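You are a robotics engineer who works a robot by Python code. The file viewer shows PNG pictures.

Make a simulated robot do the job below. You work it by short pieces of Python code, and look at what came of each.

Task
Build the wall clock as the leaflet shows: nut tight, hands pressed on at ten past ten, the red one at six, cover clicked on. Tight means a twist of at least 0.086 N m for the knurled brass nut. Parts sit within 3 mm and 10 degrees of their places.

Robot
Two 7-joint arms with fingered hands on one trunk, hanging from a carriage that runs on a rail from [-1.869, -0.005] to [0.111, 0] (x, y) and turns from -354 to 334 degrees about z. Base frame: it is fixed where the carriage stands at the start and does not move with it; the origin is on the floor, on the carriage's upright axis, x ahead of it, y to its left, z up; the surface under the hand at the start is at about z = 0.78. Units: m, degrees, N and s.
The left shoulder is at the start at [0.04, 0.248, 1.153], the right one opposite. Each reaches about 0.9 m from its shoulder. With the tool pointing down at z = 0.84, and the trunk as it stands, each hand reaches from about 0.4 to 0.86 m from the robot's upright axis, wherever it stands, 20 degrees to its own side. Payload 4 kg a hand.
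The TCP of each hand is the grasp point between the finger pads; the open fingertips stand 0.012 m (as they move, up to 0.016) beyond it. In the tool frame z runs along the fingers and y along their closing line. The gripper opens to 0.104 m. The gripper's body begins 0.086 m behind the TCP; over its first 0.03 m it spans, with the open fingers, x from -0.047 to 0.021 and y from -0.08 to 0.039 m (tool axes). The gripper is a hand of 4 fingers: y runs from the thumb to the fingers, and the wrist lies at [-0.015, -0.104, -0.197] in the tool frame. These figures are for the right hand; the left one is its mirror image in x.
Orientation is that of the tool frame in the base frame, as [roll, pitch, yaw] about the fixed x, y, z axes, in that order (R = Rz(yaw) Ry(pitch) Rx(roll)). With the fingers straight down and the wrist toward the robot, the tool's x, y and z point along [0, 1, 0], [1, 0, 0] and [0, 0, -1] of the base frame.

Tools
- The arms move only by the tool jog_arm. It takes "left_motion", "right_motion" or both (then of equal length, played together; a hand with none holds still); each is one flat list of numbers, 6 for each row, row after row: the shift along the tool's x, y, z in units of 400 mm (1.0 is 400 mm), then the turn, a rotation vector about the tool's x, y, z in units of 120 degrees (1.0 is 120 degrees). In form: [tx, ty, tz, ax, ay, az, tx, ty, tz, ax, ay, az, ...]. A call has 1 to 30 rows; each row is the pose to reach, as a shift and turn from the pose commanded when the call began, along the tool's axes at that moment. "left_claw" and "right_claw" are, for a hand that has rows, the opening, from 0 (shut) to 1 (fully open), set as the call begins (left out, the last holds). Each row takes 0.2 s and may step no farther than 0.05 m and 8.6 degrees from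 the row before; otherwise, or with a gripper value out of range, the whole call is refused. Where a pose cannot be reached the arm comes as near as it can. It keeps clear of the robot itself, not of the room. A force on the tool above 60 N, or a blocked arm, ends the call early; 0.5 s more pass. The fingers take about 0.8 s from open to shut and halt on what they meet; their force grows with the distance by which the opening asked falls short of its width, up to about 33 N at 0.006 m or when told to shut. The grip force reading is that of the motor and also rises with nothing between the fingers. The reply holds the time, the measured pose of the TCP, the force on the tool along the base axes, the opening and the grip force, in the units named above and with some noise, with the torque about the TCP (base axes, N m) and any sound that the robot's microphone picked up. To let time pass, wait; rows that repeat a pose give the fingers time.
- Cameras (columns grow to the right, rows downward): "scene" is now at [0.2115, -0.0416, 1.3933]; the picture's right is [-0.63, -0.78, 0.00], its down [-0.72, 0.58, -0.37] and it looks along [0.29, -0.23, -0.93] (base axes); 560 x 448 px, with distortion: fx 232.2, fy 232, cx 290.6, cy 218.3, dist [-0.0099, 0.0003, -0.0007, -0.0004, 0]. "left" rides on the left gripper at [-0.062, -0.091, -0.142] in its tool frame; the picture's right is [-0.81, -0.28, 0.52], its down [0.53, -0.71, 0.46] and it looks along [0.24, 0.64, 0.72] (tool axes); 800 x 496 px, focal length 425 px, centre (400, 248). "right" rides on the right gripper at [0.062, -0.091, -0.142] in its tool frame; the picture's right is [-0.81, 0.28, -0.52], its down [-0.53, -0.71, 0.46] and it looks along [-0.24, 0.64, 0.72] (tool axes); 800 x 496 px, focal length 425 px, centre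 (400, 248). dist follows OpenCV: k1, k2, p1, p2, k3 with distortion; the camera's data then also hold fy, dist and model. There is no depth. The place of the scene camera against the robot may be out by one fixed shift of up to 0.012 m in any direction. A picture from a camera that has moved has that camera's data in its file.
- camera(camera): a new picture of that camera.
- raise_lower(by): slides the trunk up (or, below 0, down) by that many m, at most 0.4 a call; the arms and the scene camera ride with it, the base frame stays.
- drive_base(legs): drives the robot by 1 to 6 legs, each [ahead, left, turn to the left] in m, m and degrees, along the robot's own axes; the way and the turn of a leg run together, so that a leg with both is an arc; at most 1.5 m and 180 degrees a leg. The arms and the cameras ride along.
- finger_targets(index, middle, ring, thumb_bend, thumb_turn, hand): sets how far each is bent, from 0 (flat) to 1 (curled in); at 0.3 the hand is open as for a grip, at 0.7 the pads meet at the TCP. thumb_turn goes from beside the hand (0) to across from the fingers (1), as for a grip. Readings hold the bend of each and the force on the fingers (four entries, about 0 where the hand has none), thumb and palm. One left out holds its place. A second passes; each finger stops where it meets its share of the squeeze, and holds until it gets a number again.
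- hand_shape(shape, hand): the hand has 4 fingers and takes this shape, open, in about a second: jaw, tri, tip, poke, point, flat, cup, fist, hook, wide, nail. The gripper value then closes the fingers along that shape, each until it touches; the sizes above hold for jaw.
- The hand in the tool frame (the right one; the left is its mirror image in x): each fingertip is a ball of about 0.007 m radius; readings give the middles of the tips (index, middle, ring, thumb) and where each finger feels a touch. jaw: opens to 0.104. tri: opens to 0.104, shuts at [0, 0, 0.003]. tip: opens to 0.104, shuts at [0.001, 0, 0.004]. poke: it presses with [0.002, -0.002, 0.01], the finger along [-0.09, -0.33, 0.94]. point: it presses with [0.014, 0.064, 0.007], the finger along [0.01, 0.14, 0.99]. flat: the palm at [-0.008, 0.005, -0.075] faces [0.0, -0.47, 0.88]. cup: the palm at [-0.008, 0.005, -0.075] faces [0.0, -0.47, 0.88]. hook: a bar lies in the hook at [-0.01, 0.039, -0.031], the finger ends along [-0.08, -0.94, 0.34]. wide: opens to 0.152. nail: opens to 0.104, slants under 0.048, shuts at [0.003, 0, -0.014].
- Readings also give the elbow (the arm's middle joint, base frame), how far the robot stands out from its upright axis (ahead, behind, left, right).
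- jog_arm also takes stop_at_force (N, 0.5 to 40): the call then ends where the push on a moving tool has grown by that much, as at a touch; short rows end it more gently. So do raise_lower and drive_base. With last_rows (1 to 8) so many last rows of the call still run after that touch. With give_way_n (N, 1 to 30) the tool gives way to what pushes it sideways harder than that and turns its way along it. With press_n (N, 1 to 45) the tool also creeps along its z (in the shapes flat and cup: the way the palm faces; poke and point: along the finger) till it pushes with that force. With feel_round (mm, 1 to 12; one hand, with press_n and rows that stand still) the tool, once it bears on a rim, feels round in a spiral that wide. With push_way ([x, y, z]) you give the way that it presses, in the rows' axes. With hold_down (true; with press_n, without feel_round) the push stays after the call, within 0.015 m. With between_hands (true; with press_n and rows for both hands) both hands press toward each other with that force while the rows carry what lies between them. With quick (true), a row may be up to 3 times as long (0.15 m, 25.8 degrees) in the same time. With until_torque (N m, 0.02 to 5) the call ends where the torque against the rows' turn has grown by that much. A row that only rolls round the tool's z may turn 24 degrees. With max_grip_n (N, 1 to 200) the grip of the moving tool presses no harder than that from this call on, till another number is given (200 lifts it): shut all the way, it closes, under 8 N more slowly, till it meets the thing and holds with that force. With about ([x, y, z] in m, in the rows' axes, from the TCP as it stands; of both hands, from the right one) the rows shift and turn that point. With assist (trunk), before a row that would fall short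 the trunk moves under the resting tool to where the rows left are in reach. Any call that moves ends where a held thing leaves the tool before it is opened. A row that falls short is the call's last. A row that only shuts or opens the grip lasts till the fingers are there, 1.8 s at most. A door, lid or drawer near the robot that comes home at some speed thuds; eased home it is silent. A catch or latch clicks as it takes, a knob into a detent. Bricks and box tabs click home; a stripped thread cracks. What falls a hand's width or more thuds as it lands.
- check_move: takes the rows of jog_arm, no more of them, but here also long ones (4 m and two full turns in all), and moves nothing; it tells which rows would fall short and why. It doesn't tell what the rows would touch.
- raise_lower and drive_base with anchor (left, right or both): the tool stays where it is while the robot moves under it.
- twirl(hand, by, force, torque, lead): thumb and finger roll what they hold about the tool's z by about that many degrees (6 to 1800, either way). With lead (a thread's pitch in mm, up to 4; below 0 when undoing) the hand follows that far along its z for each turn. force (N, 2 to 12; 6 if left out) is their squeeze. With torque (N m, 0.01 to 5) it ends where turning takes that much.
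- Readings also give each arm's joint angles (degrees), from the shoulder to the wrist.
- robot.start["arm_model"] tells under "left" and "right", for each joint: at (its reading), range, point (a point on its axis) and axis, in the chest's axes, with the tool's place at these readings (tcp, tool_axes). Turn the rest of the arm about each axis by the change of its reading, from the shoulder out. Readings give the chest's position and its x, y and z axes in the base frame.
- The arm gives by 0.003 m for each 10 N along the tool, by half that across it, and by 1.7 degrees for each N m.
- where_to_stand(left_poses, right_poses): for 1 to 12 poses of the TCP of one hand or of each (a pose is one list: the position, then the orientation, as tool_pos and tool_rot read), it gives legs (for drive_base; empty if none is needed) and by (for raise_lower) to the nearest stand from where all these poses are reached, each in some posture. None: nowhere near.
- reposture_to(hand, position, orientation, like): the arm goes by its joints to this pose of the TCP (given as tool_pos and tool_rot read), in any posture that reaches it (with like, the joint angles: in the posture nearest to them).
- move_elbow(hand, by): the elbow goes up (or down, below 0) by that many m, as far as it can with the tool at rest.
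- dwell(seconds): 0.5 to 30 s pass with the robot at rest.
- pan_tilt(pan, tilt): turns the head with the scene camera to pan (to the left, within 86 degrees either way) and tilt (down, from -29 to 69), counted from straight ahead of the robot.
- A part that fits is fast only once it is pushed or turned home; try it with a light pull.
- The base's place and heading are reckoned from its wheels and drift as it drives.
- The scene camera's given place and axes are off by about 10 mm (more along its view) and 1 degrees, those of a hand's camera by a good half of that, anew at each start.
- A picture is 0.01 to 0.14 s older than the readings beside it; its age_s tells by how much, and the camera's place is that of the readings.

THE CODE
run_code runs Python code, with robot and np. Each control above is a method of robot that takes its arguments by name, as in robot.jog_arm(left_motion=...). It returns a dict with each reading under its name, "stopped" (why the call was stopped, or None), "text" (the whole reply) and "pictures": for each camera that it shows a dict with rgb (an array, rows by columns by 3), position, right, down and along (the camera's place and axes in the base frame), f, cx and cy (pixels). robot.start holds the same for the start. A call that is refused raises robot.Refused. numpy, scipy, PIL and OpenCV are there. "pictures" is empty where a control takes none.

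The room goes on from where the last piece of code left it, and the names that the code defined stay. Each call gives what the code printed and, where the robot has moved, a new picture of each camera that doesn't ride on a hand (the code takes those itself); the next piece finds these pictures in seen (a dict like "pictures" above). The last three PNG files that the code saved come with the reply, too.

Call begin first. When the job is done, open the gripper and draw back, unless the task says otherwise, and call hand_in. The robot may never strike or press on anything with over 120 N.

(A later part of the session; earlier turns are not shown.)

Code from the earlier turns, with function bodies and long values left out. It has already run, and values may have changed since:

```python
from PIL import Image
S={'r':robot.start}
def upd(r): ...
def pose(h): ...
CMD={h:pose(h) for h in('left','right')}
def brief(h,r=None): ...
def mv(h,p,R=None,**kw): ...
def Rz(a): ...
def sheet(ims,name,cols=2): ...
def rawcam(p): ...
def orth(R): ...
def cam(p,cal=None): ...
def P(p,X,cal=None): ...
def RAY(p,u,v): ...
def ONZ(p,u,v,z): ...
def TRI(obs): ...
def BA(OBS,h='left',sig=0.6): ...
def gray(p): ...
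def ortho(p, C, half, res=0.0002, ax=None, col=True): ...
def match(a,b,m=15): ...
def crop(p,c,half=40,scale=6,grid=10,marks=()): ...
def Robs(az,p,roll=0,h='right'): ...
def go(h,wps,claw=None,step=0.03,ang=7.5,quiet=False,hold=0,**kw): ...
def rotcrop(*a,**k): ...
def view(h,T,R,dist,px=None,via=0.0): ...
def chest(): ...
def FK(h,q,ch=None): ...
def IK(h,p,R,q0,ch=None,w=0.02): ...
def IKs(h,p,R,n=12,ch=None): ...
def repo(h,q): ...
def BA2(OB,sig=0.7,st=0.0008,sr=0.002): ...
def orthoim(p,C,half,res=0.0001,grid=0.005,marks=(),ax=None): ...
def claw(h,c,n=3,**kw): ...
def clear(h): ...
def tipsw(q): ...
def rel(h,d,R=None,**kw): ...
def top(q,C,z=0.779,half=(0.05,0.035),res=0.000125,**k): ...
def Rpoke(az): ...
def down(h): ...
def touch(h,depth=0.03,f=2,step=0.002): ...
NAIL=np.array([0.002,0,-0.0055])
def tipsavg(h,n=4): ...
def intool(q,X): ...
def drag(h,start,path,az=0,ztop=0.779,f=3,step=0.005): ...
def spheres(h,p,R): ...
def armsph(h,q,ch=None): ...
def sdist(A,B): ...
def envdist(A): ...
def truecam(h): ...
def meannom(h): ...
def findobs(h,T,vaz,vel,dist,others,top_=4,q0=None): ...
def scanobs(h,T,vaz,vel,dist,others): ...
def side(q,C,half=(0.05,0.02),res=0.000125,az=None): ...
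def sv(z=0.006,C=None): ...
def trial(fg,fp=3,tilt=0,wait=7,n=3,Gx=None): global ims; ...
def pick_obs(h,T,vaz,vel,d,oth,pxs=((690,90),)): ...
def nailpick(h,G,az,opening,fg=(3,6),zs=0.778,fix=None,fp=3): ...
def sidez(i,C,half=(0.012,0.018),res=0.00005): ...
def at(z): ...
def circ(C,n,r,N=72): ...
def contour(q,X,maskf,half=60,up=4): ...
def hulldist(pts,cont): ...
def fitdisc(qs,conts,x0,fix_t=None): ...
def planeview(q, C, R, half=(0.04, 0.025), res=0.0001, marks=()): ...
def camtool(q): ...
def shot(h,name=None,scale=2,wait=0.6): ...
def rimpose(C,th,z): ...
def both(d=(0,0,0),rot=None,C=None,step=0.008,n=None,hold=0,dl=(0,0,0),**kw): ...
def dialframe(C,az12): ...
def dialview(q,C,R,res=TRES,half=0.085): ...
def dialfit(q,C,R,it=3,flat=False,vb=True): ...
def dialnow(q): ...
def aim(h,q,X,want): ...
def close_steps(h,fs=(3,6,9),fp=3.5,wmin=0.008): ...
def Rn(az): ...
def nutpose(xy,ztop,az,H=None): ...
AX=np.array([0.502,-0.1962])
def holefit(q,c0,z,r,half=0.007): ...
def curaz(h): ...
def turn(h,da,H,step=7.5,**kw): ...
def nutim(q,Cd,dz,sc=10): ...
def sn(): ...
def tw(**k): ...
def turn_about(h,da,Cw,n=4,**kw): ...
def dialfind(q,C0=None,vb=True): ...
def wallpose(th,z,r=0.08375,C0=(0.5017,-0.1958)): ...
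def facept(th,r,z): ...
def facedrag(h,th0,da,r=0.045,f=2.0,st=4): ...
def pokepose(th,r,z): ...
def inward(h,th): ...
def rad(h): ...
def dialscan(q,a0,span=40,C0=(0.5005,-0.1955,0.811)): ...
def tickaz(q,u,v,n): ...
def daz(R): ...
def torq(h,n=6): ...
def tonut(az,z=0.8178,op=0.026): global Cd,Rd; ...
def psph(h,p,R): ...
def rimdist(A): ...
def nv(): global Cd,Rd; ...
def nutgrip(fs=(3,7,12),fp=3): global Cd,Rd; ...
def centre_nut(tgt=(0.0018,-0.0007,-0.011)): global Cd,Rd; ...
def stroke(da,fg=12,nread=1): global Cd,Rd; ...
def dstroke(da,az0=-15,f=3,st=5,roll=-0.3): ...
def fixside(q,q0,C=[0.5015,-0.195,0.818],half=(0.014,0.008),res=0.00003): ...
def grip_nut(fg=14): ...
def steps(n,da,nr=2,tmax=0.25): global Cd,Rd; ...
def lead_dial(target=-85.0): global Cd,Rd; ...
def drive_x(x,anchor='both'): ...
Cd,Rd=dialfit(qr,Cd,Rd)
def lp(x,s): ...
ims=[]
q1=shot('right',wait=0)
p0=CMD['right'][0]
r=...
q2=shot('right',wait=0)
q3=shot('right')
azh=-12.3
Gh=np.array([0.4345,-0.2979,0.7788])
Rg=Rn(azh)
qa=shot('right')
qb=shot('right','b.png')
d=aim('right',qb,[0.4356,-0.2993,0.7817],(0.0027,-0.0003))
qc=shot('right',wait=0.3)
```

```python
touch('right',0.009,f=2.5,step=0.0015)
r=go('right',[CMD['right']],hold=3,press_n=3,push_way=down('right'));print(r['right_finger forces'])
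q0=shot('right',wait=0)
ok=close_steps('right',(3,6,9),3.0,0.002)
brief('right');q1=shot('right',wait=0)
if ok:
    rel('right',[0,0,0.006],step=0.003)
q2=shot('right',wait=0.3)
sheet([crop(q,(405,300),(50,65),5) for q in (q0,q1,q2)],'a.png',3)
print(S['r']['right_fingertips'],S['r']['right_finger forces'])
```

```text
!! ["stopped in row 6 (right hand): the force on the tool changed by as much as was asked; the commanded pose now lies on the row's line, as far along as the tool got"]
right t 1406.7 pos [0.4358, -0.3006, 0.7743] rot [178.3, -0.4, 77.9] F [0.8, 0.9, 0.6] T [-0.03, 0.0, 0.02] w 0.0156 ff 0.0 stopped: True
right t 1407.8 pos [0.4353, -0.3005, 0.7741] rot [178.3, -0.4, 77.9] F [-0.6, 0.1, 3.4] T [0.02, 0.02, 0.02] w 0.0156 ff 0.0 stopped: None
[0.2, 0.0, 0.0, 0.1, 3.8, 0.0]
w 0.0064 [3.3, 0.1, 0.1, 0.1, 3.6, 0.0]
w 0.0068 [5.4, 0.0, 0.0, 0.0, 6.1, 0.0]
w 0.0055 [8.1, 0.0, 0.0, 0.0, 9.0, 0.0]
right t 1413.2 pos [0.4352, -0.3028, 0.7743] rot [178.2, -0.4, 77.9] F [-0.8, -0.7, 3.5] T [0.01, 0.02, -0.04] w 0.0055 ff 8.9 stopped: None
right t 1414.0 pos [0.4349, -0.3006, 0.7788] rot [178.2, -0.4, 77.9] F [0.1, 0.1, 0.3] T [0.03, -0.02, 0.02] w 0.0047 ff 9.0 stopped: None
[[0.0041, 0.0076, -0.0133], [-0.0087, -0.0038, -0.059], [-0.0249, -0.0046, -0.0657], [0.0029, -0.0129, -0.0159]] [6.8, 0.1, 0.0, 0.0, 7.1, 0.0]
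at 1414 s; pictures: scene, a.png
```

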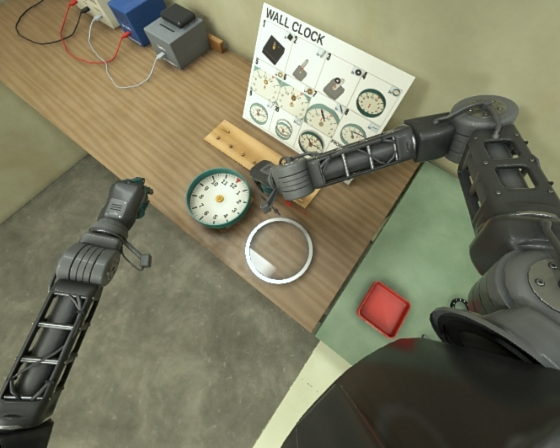

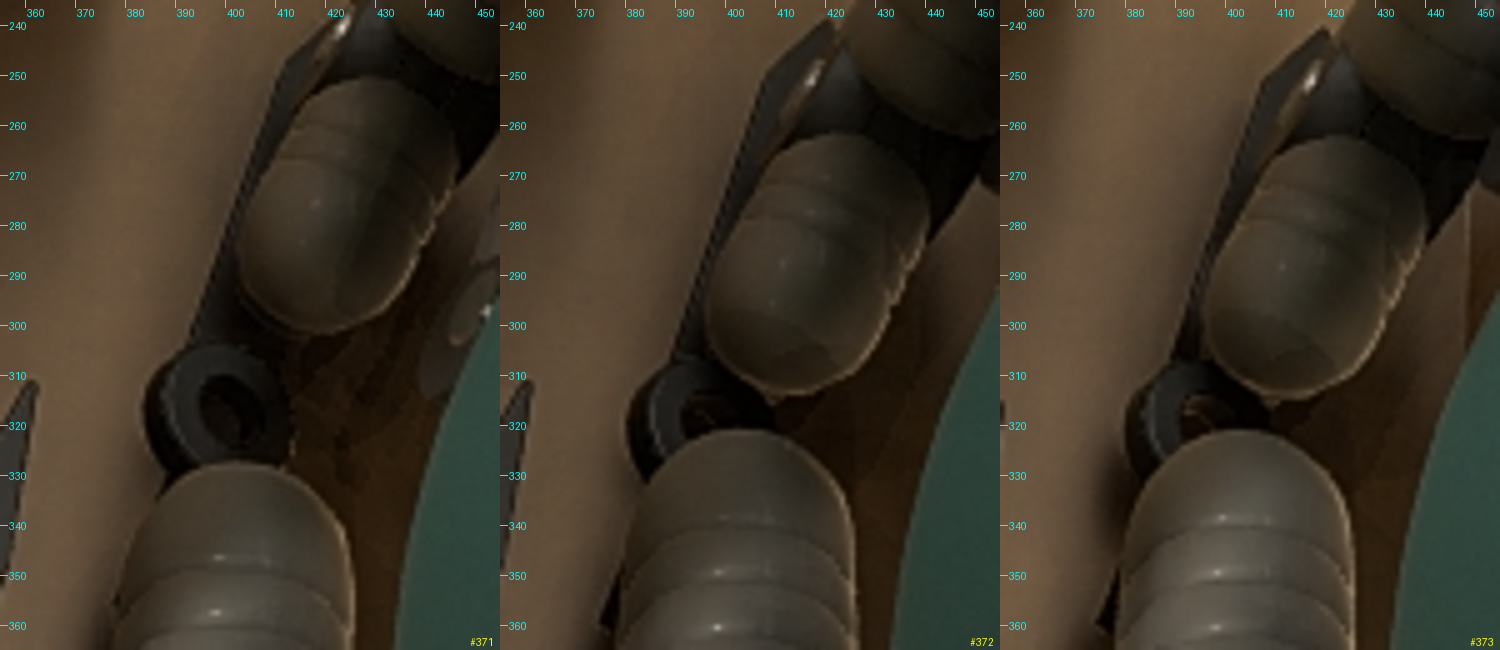

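```python
oth=[];q0_=np.array(S['r']['right_joint angles'])
for az,z in ((-35,0.823),(-35,0.86)):
    p,R=nutpose(AX,z,az);oth.append(spheres('right',p,R));qq,e=IK('right',p,R,q0_,w=0.3);oth.append(armsph('right',qq))
T=[0.5015,-0.195,0.823]
for vaz in (-105,-115,-125):
    for vel,d in ((14,0.17),(14,0.19)):
        print(vaz,vel,d,end=' ');pick_obs('left',T,vaz,vel,d,oth,pxs=((690,90),(690,250)))
q3=shot('right',wait=0)
sheet([crop(q,(405,300),(50,65),5) for q in (q2,q3)],'a.png',2)
```

```text
-105 14 0.17 env 0.035 oth 0.040 [ 0.631 -0.193  0.853] [136. -19.   6.] cam [ 0.544 -0.036  0.864] [ 56.  24. -66.  66. -39.  31.  75.] 0.0
-105 14 0.19 env 0.046 oth 0.051 [ 0.636 -0.174  0.857] [136. -19.   6.] cam [ 0.549 -0.017  0.869] [ 56.  26. -65.  68. -39.  32.  76.] 0.0
-115 14 0.17 env 0.035 oth 0.037 [ 0.632 -0.214  0.844] [137. -15.  -4.] cam [ 0.571 -0.046  0.864] [ 49.   5. -33.  48. 105. -58. -97.] 0.0
-115 14 0.19 env 0.045 oth 0.049 [ 0.64  -0.196  0.849] [137. -15.  -4.] cam [ 0.579 -0.028  0.869] [ 49.   6. -31.  49. 104. -60. -97.] 0.0
-125 14 0.17 env 0.035 oth 0.034 [ 0.627 -0.236  0.841] [138. -14. -14.] cam [ 0.596 -0.06   0.864] [  64.   -7.  -25.   15.  103.  -73. -113.] 1.3
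-125 14 0.19 env 0.043 oth 0.044 [ 0.638 -0.22   0.846] [138. -14. -14.] cam [ 0.607 -0.044  0.869] [  66.   -6.  -22.   13.  100.  -74. -114.] 2.5
at 1414 s; pictures: a.png
```

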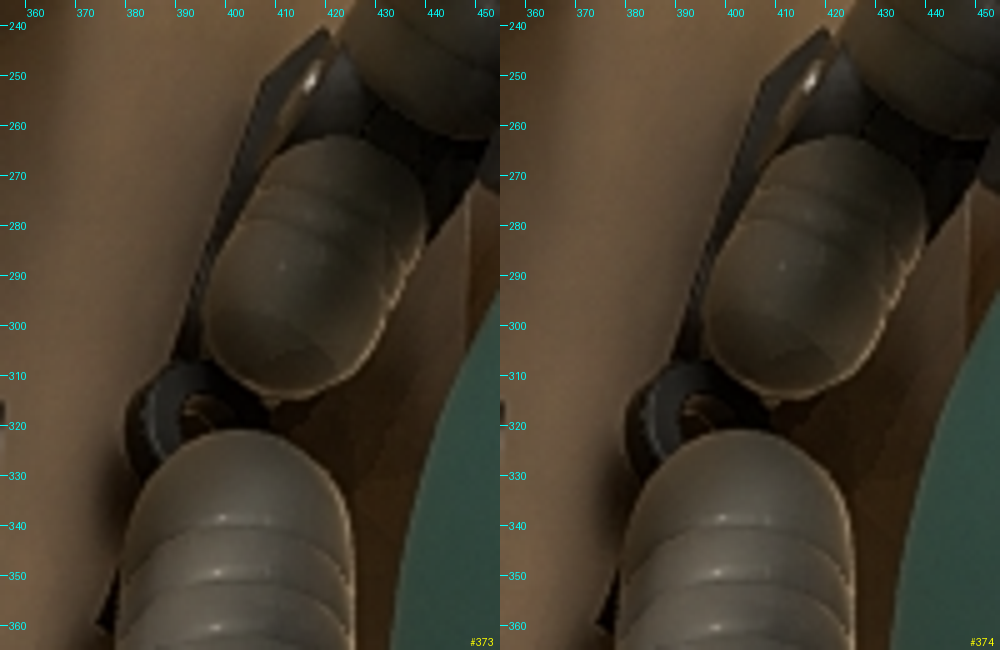

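```python
pL2,RL2=pick_obs('left',T,-108,15,0.18,oth,pxs=((690,90),))
go('left',[(pL2+[0.01,0.02,0.015],RL2),(pL2,RL2)],step=0.02);print(S['r']['left_joint angles'])
q3=shot('right',wait=0)
# hub top centre in the tool frame, from its rim in the picture
Xh=ONZ(q1,397.0,320.0,0.7817);HH=intool(q1,Xh);print(HH)
crop(q1,(398,318),(25,25),14,marks=[circ(Xh,[0,0,1],0.0059),circ(Xh,[0,0,1],0.00275,36),circ(Xh-[0,0,0.004],[0,0,1],0.006)]).save('a.png')
tipw=ONZ(q1,420.3,240.8,0.7787);print(tipw-Xh,np.degrees(np.arctan2(*(tipw-Xh)[1::-1])),curaz('right'))
sheet([crop(q,(405,300),(50,65),5) for q in (q2,q3)],'b.png',2)
```

```text
env 0.040 oth 0.044 [ 0.634 -0.191  0.855] [137. -19.   2.] cam [ 0.555 -0.03   0.87 ] [ 58.  23. -66.  63. -39.  36.  75.] 0.0
left t 1416.4 pos [0.6333, -0.1911, 0.855] rot [136.6, -18.8, 2.4] F [0.2, -0.9, -0.6] T [-0.01, 0.01, 0.0] w 0.0003 ff 0.1 stopped: None
[87.6, 19.5, -124.0, 62.0, 45.5, 37.5, 29.7]
[ 0.0046 -0.0026 -0.0078]
[ 0.0446 -0.0096 -0.003 ] -12.113431123289946 -12.112570404104028
at 1416 s; pictures: scene, a.png, b.png
```

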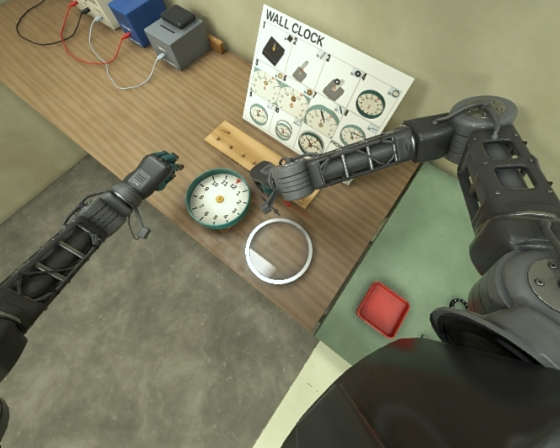

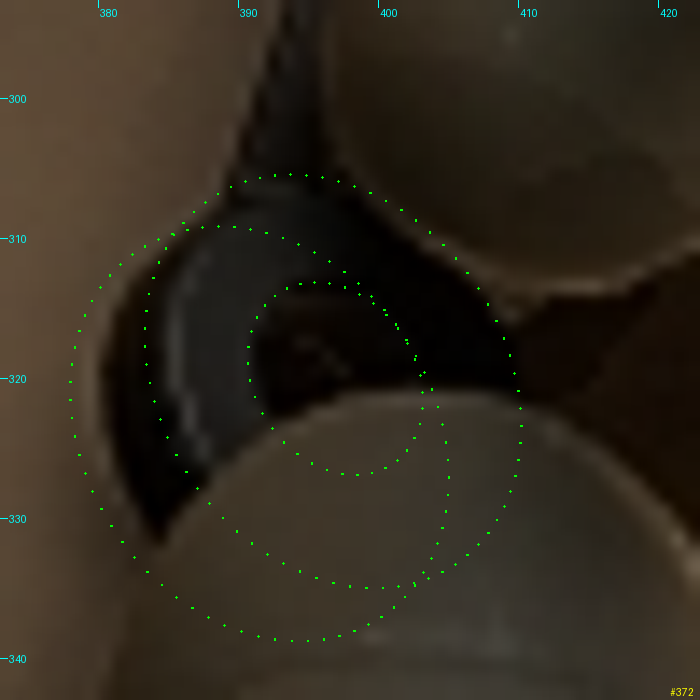

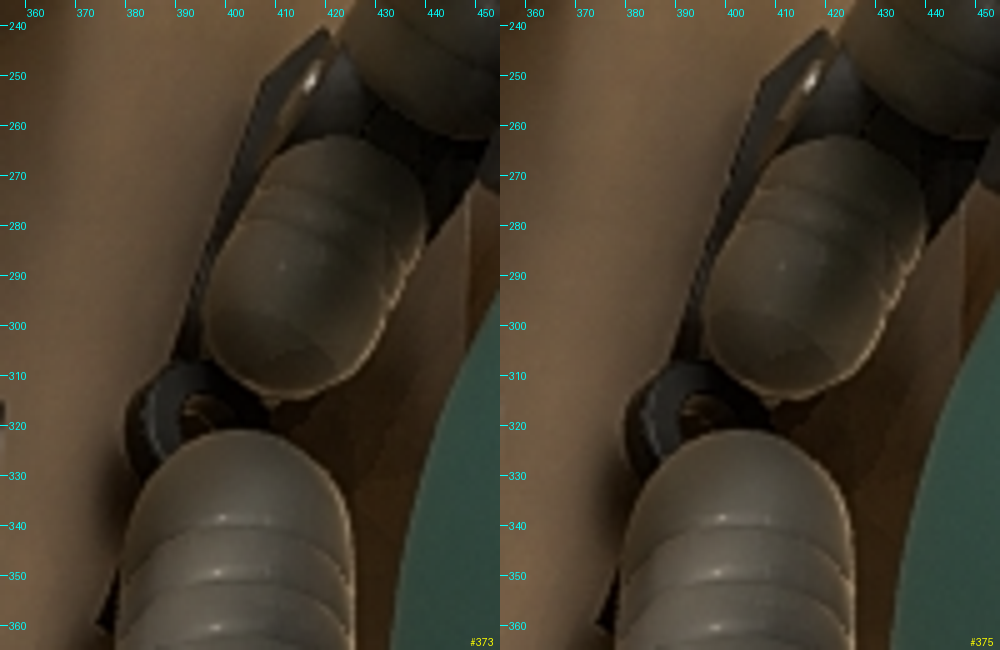

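```python
HH=np.array([0.0045,-0.0027,-0.0078])
Rh=Rz(-35.5-curaz('right'))@CMD['right'][1]
def hubpose(xy,ztop,R,Hh_): return np.array([xy[0],xy[1],ztop])-R@Hh_,R
p,R=CMD['right']
go('right',[(p+[-0.003,-0.004,0.02],R),(p+[-0.003,-0.004,0.07],R),hubpose([0.5017,-0.196],0.856,Rh,HH),hubpose([0.5017,-0.196],0.840,Rh,HH)],step=0.02)
def both_views(Hh_,zc=0.828,name='a.png',rt=0.0056,rh=0.00265,hgt=0.004):
    global Cd,Rd
    qr=shot('right',wait=0.4);ql=shot('left',wait=0)
    Cd,Rd=dialfit(qr,Cd,Rd);Xh=qr['tp']+qr['tR']@Hh_;print('hub top',Xh,'hub-axis mm',(Xh-Cd)*1000)
    a=crop(qr,(392,325),(35,30),10,marks=[circ(Xh,[0,0,1],rt),circ(Xh,[0,0,1],rh,30)]+[Cd+[0,0,z] for z in (0.007,0.012,0.0165,0.0195)])
    b=sidez(ql,[0.5015,-0.195,zc],(0.0175,0.015),0.00005)
    sheet([a,b],name,2);return qr,ql
qr,ql=both_views(HH)
Image.fromarray(ql['rgb']).resize((1600,992),Image.LANCZOS).save('b.png')
```

```text
right t 1419.4 pos [0.502, -0.1983, 0.8294] rot [177.8, -0.4, 54.6] F [0.0, 0.5, 0.2] T [-0.02, -0.04, 0.03] w 0.0049 ff 9.0 stopped: None
dial [ 0.5008 -0.1968  0.8104] 12 at az -90.7 normal [-0.52  0.21] n 6 rms 0.06
hub top [ 0.5006 -0.1954  0.838 ] hub-axis mm [-0.199   1.3129 27.5415]
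at 1420 s; pictures: scene, a.png, b.png
```

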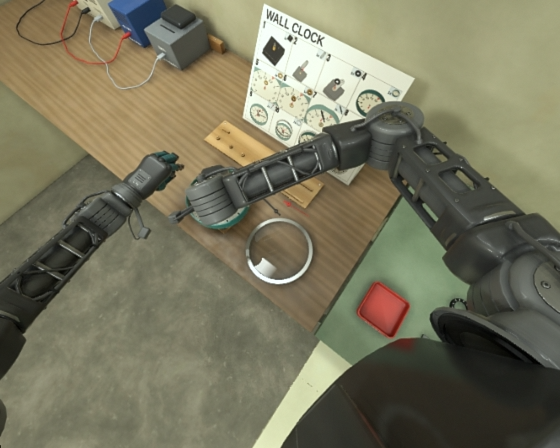

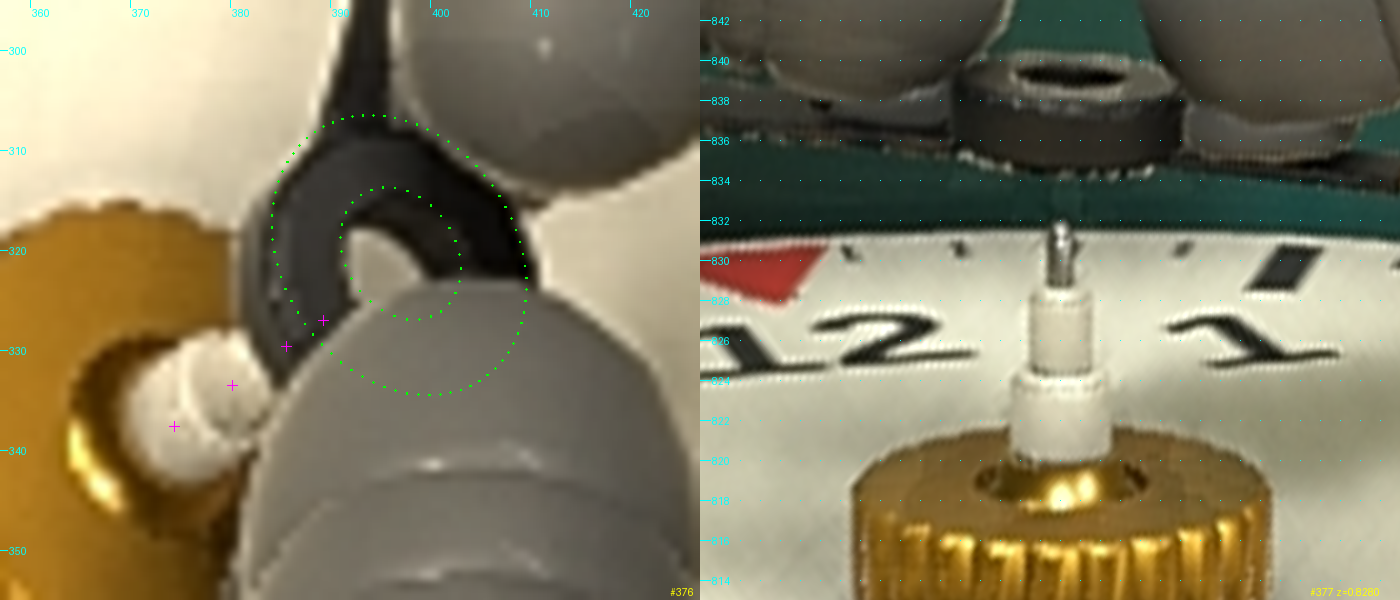

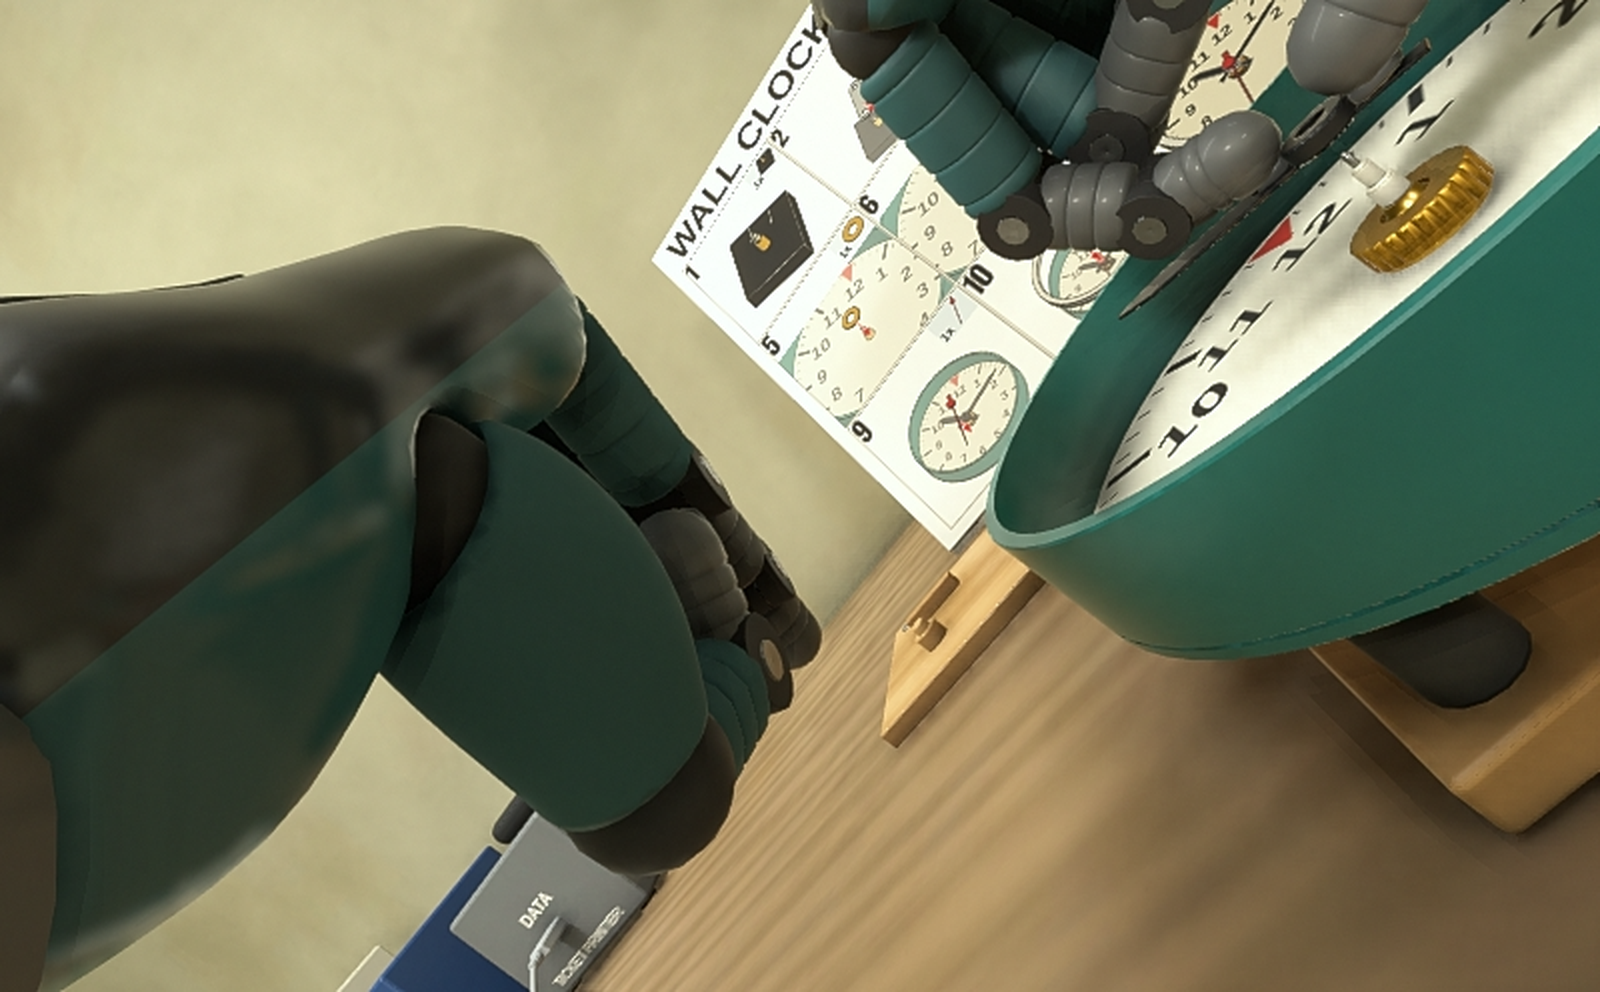

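```python
rel('right',[0.0001,-0.0012,-0.002],step=0.002,quiet=True)
rel('right',[0,0,-0.006],step=0.002)
qr,ql=both_views(HH)
```

```text
right t 1421.6 pos [0.5012, -0.2014, 0.8236] rot [177.8, -0.2, 54.5] F [-0.8, -0.9, -0.8] T [-0.01, -0.03, 0.01] w 0.005 ff 5.1 stopped: None
dial [ 0.5019 -0.196   0.8092] 12 at az -89.8 normal [-0.43  0.05] n 6 rms 0.06
hub top [ 0.5017 -0.1969  0.8294] hub-axis mm [-0.1673 -0.9321 20.1524]
at 1422 s; pictures: scene, a.png
```

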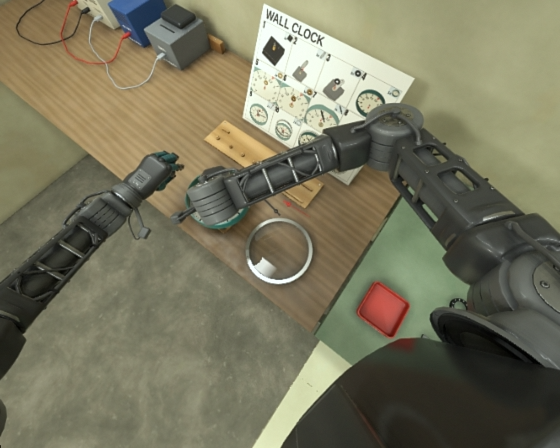

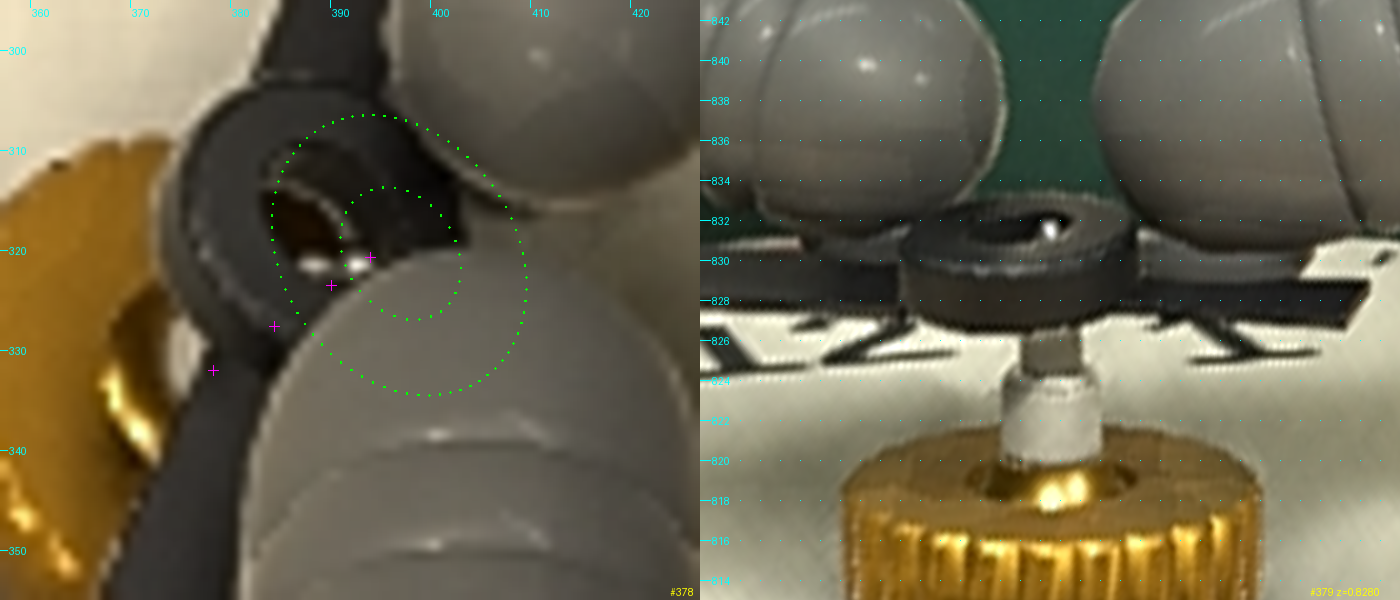

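```python
R=CMD['right'][1]
d=R@[0.0008,-0.0012,0];d[2]=0
rel('right',d,step=0.002,quiet=True)
rel('right',[0,0,-0.0025],step=0.001,stop_at_force=3)
q0=shot('left',wait=0)
claw('right',0.012/0.104,n=4)
qr,ql=both_views(HH)
Image.fromarray(qr['rgb']).resize((1600,992),Image.LANCZOS).save('b.png')
sheet([sidez(q,[0.5015,-0.195,0.824],(0.05,0.015),0.00008) for q in (q0,ql)],'c.png',1)
```

```text
!! ["stopped in row 3 (right hand): the force on the tool changed by as much as was asked; the commanded pose now lies on the row's line, as far along as the tool got"]
right t 1424.1 pos [0.5011, -0.1987, 0.8231] rot [177.9, -0.4, 54.7] F [-2.3, -2.2, 0.9] T [0.02, -0.02, -0.03] w 0.0038 ff 8.9 stopped: stopped in row 3 (right hand): the force on the tool changed by as much as was asked; the commanded pose now lies on the row's line, as far along as the tool got
dial [ 0.502  -0.1964  0.809 ] 12 at az -89.7 normal [-0.32  0.15] n 6 rms 0.06
hub top [ 0.5018 -0.1957  0.8294] hub-axis mm [-0.2448  0.6895 20.3256]
at 1426 s; pictures: scene, a.png, b.png, c.png
```

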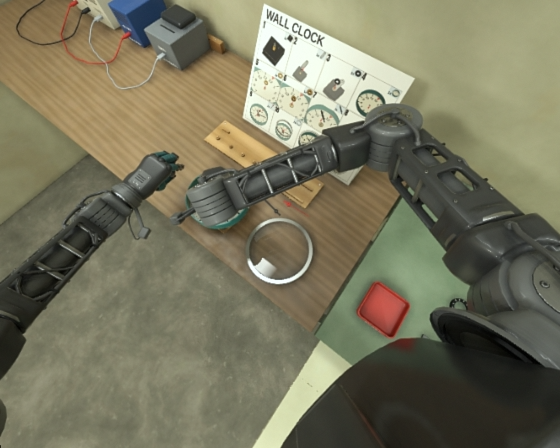

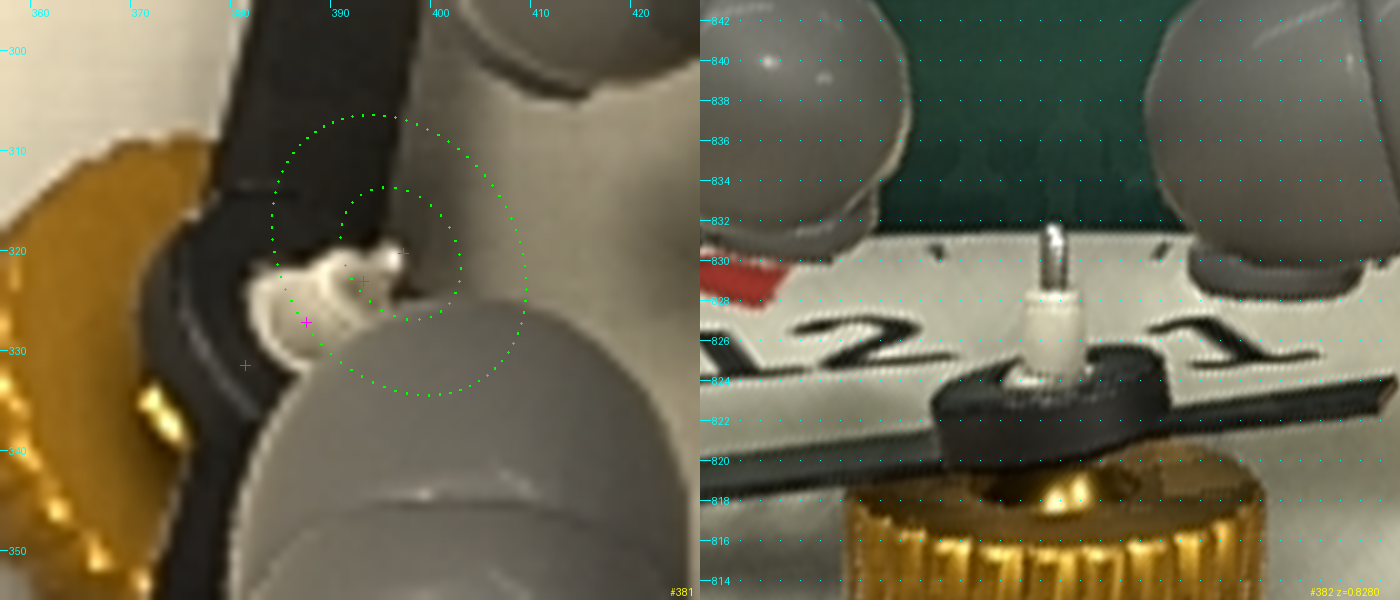

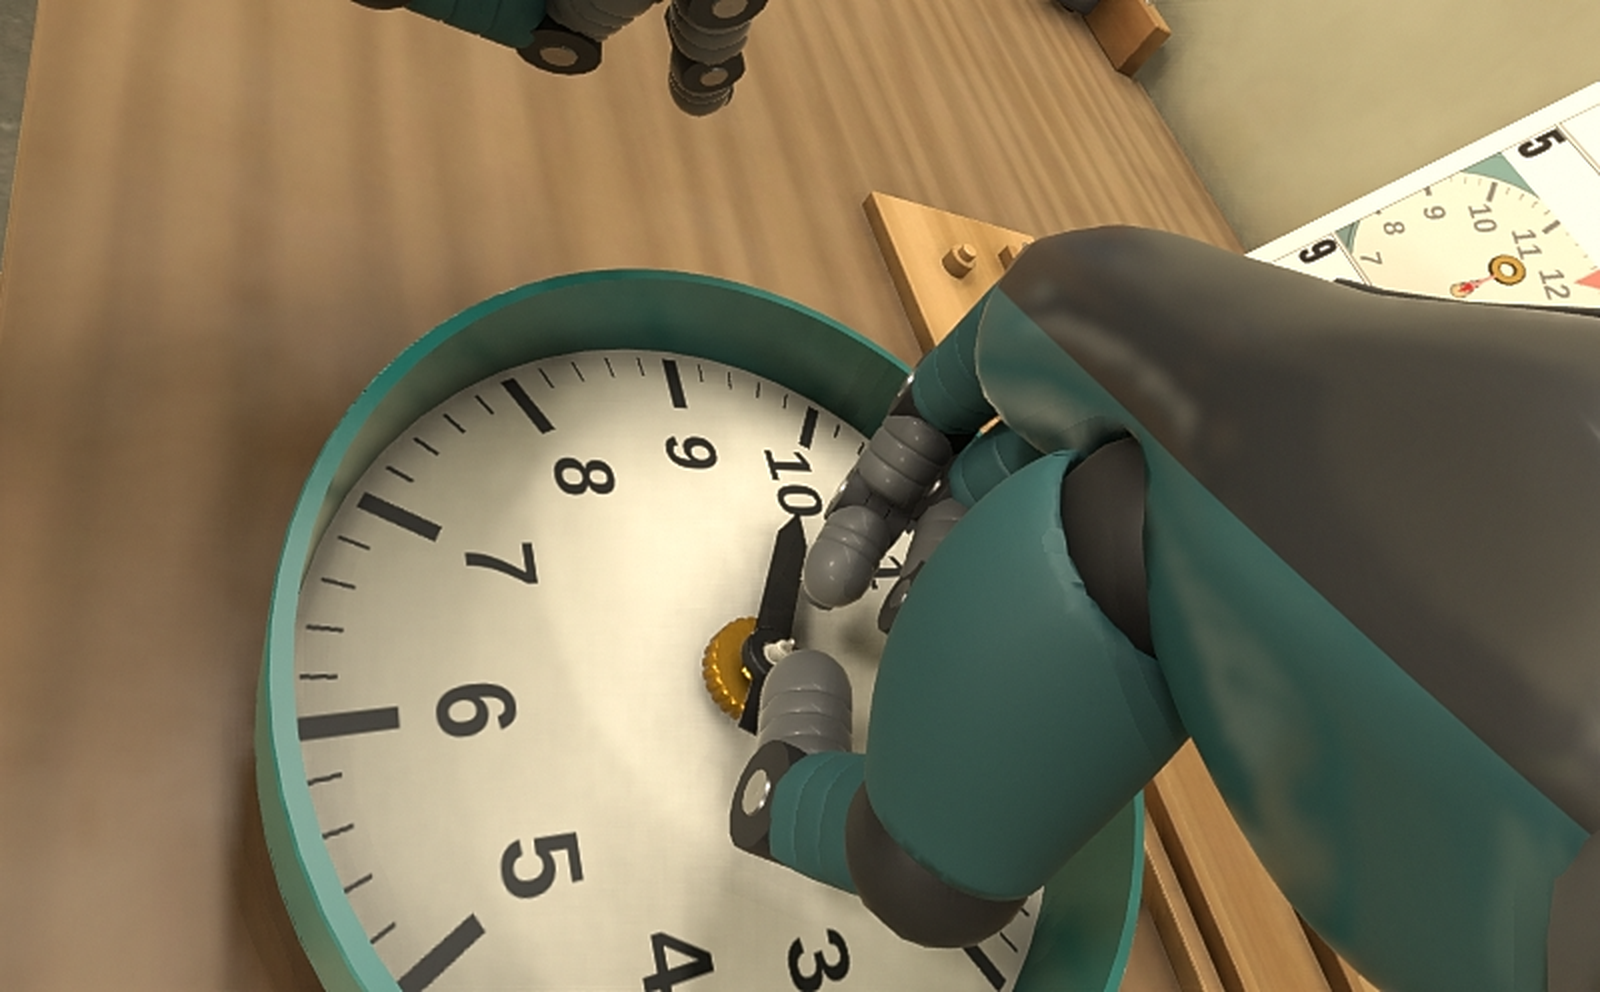

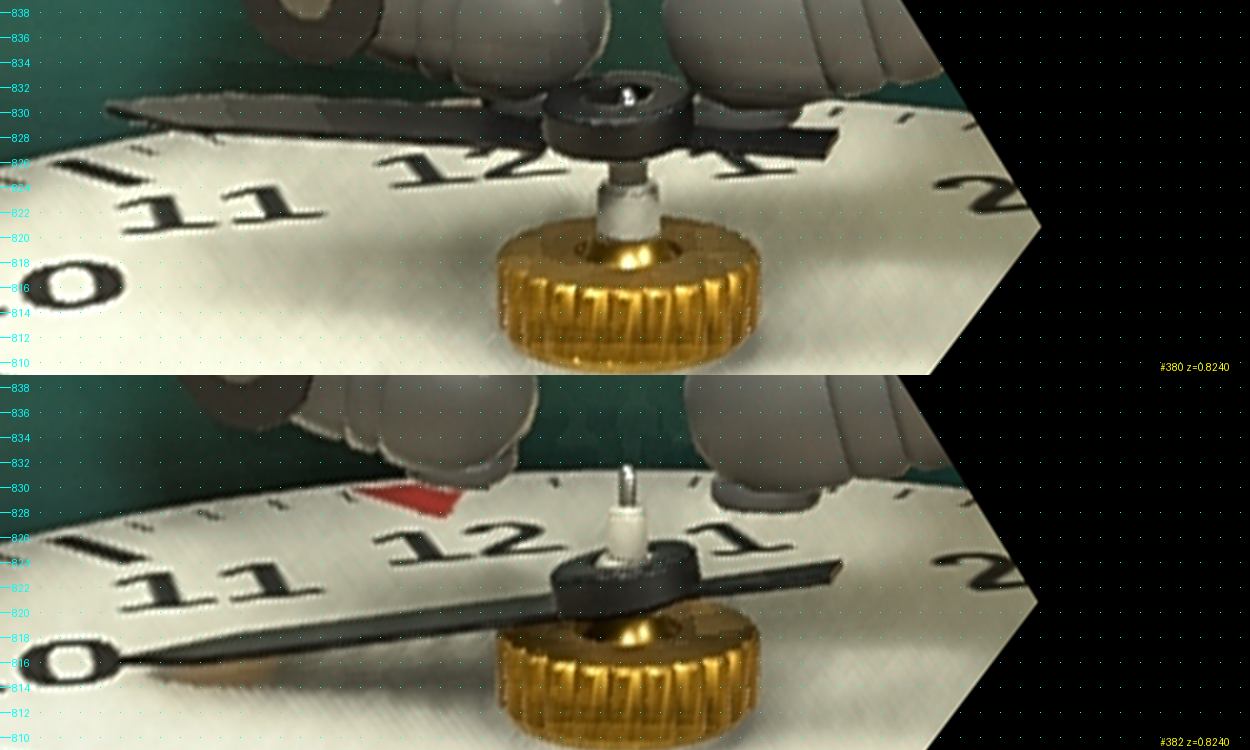

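```python
def handaz(q,px,z,Cd,Rd):
    X=ONZ(q,px[0],px[1],Cd[2]+z);v=X-Cd;a=np.degrees(np.arctan2(v[1],v[0]));return round(a,1),round((daz(Rd)-a)%360,1),round(np.hypot(v[0],v[1]),4)
for z in (0.001,0.002,0.004): print(handaz(qr,(398.3,256.8),z,Cd,Rd))
orthoim(qr,Cd+[0.015,-0.01,0.006],(0.04,0.035),0.0001).save('a.png')
print(intool(qr,Cd+[0,0,0.0125]),S['r']['right_fingertips'])
```

```text
(np.float64(-32.6), np.float64(302.9), np.float64(0.0445))
(np.float64(-32.1), np.float64(302.4), np.float64(0.0436))
(np.float64(-31.0), np.float64(301.3), np.float64(0.0418))
[ 0.004  -0.0024  0.    ] [[0.0024, 0.0136, -0.0131], [-0.0077, -0.0043, -0.0473], [-0.0251, -0.0064, -0.0561], [0.0014, -0.0138, -0.0146]]
at 1426 s; pictures: a.png
```

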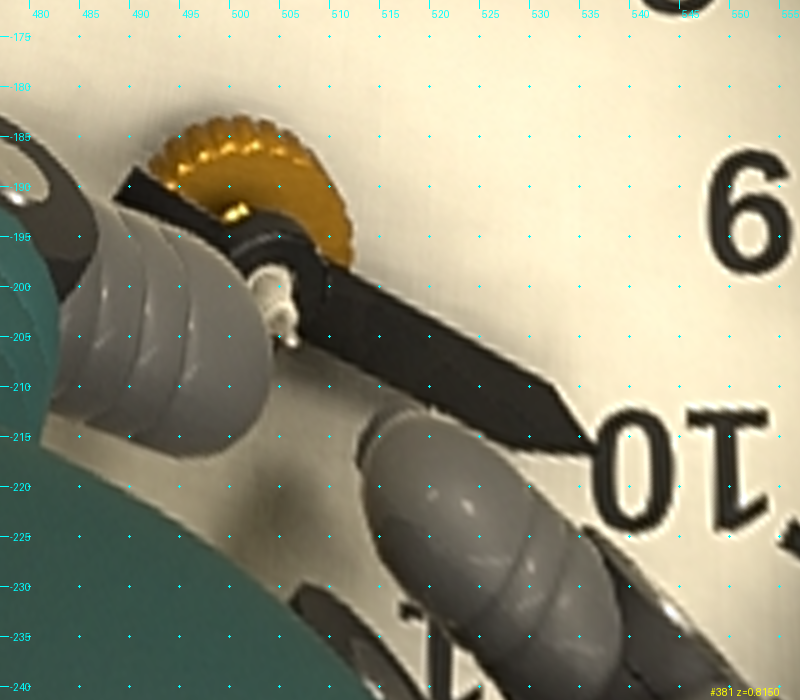

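```python
def centre_on_shaft(tgt=(0.0023,-0.0003),dz=0.0125,tol=0.0005,n=2):
    global Cd,Rd
    for k in range(n):
        q=shot('right',wait=0.3);Cd,Rd=dialfit(q,Cd,Rd)
        X=Cd+[0,0,dz];R=q['tR'];e=intool(q,X)
        # offset of the shaft from the pinch centre at nail height
        pc=q['tp']+R@[tgt[0],tgt[1],-0.0055];d=X-pc;d[2]=0;print('corr',d*1000,'nail z over face %.1f'%((pc[2]-0.001-Cd[2])*1000))
        if np.linalg.norm(d)<tol:break
        rel('right',d,step=0.003,quiet=True,hold=1)
claw('right',0.016/0.104,n=2);claw('right',0.0105/0.104,n=3,max_grip_n=5)
centre_on_shaft()
rel('right',[0,0,-0.003],step=0.0015,quiet=True)
qr,ql=both_views(HH,zc=0.824)
```

```text
dial [ 0.502  -0.1964  0.809 ] 12 at az -89.7 normal [-0.32  0.15] n 6 rms 0.06
corr [-0.4918  2.485   0.    ] nail z over face 17.1
dial [ 0.5018 -0.1957  0.8104] 12 at az -89.8 normal [-0.12  0.11] n 7 rms 0.08
corr [-0.1435  0.3593  0.    ] nail z over face 16.6
dial [ 0.5024 -0.1966  0.8097] 12 at az -89.8 normal [-0.1   0.22] n 7 rms 0.09
hub top [ 0.5018 -0.1938  0.8274] hub-axis mm [-0.6496  2.8381 17.7479]
at 1431 s; pictures: scene, a.png
```

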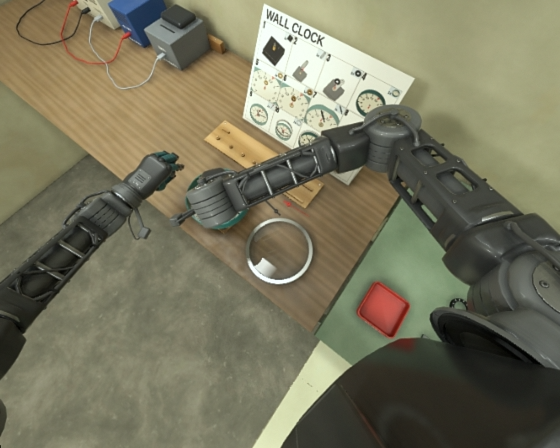

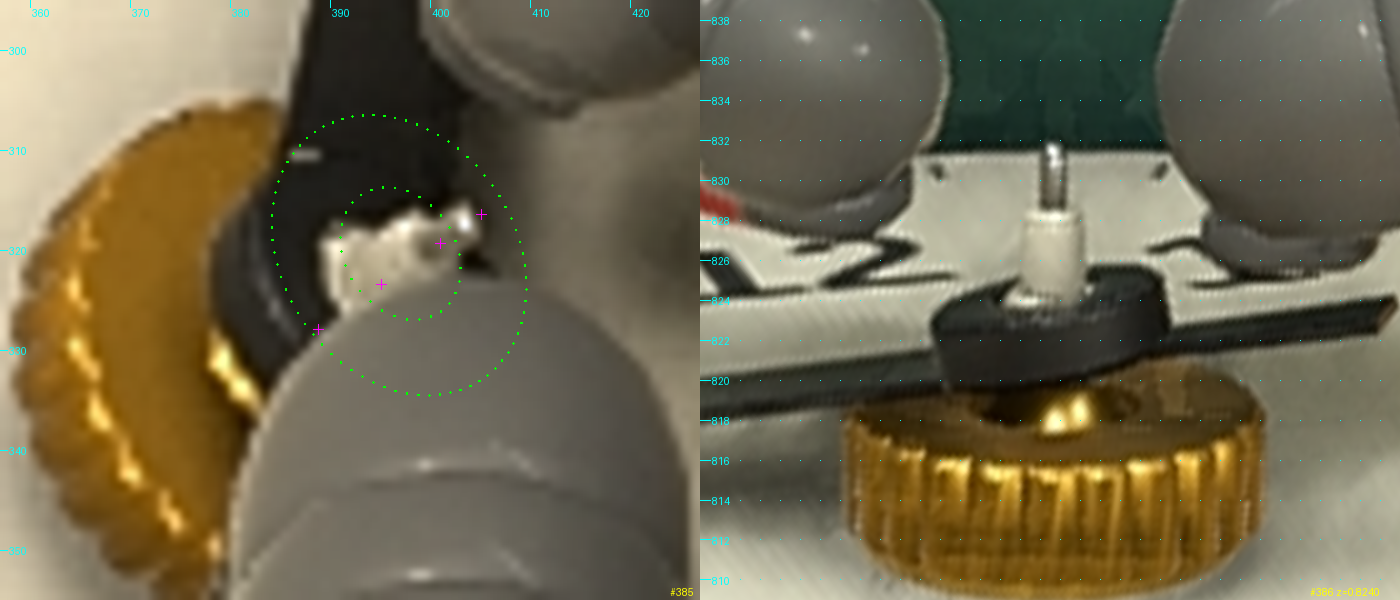

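```python
def sv2(zc=0.824,half=(0.03,0.009)):
    q=shot('left',wait=0);ims.append(fixside(q,qL0,C=[0.5015,-0.195,zc],half=half,res=0.00005));return q
qL0=ql;ims=[]
rel('right',[0,0,-0.003],step=0.001,quiet=True,stop_at_force=3);sv2()
touch('right',0.005,f=2.5,step=0.001);sv2()
for f in (3,6):
    r=go('right',[CMD['right']],hold=4,press_n=f,push_way=down('right'));print(r['right_finger forces']);sv2()
sheet(ims,'a.png',1)
```

```text
!! ['heard: snap', "stopped in row 5 (right hand): the force on the tool changed by as much as was asked; the commanded pose now lies on the row's line, as far along as the tool got"]
right t 1433.3 pos [0.5016, -0.196, 0.8137] rot [177.9, -0.4, 54.6] F [-0.2, -0.4, 0.0] T [-0.02, 0.01, 0.02] w 0.0107 ff 0.1 stopped: True
right t 1434.5 pos [0.5011, -0.1958, 0.8136] rot [177.9, -0.4, 54.6] F [-0.6, 0.4, 3.2] T [0.05, 0.01, 0.01] w 0.0112 ff 0.1 stopped: None
[0.7, 0.0, 0.0, 0.0, 2.5, 0.0]
right t 1435.7 pos [0.5014, -0.1961, 0.8135] rot [177.8, -0.4, 54.7] F [-1.9, -1.1, 6.5] T [0.04, -0.02, -0.01] w 0.0112 ff 0.0 stopped: None
[2.5, 0.0, 0.0, 0.0, 4.3, 0.1]
at 1436 s; pictures: scene, a.png
```

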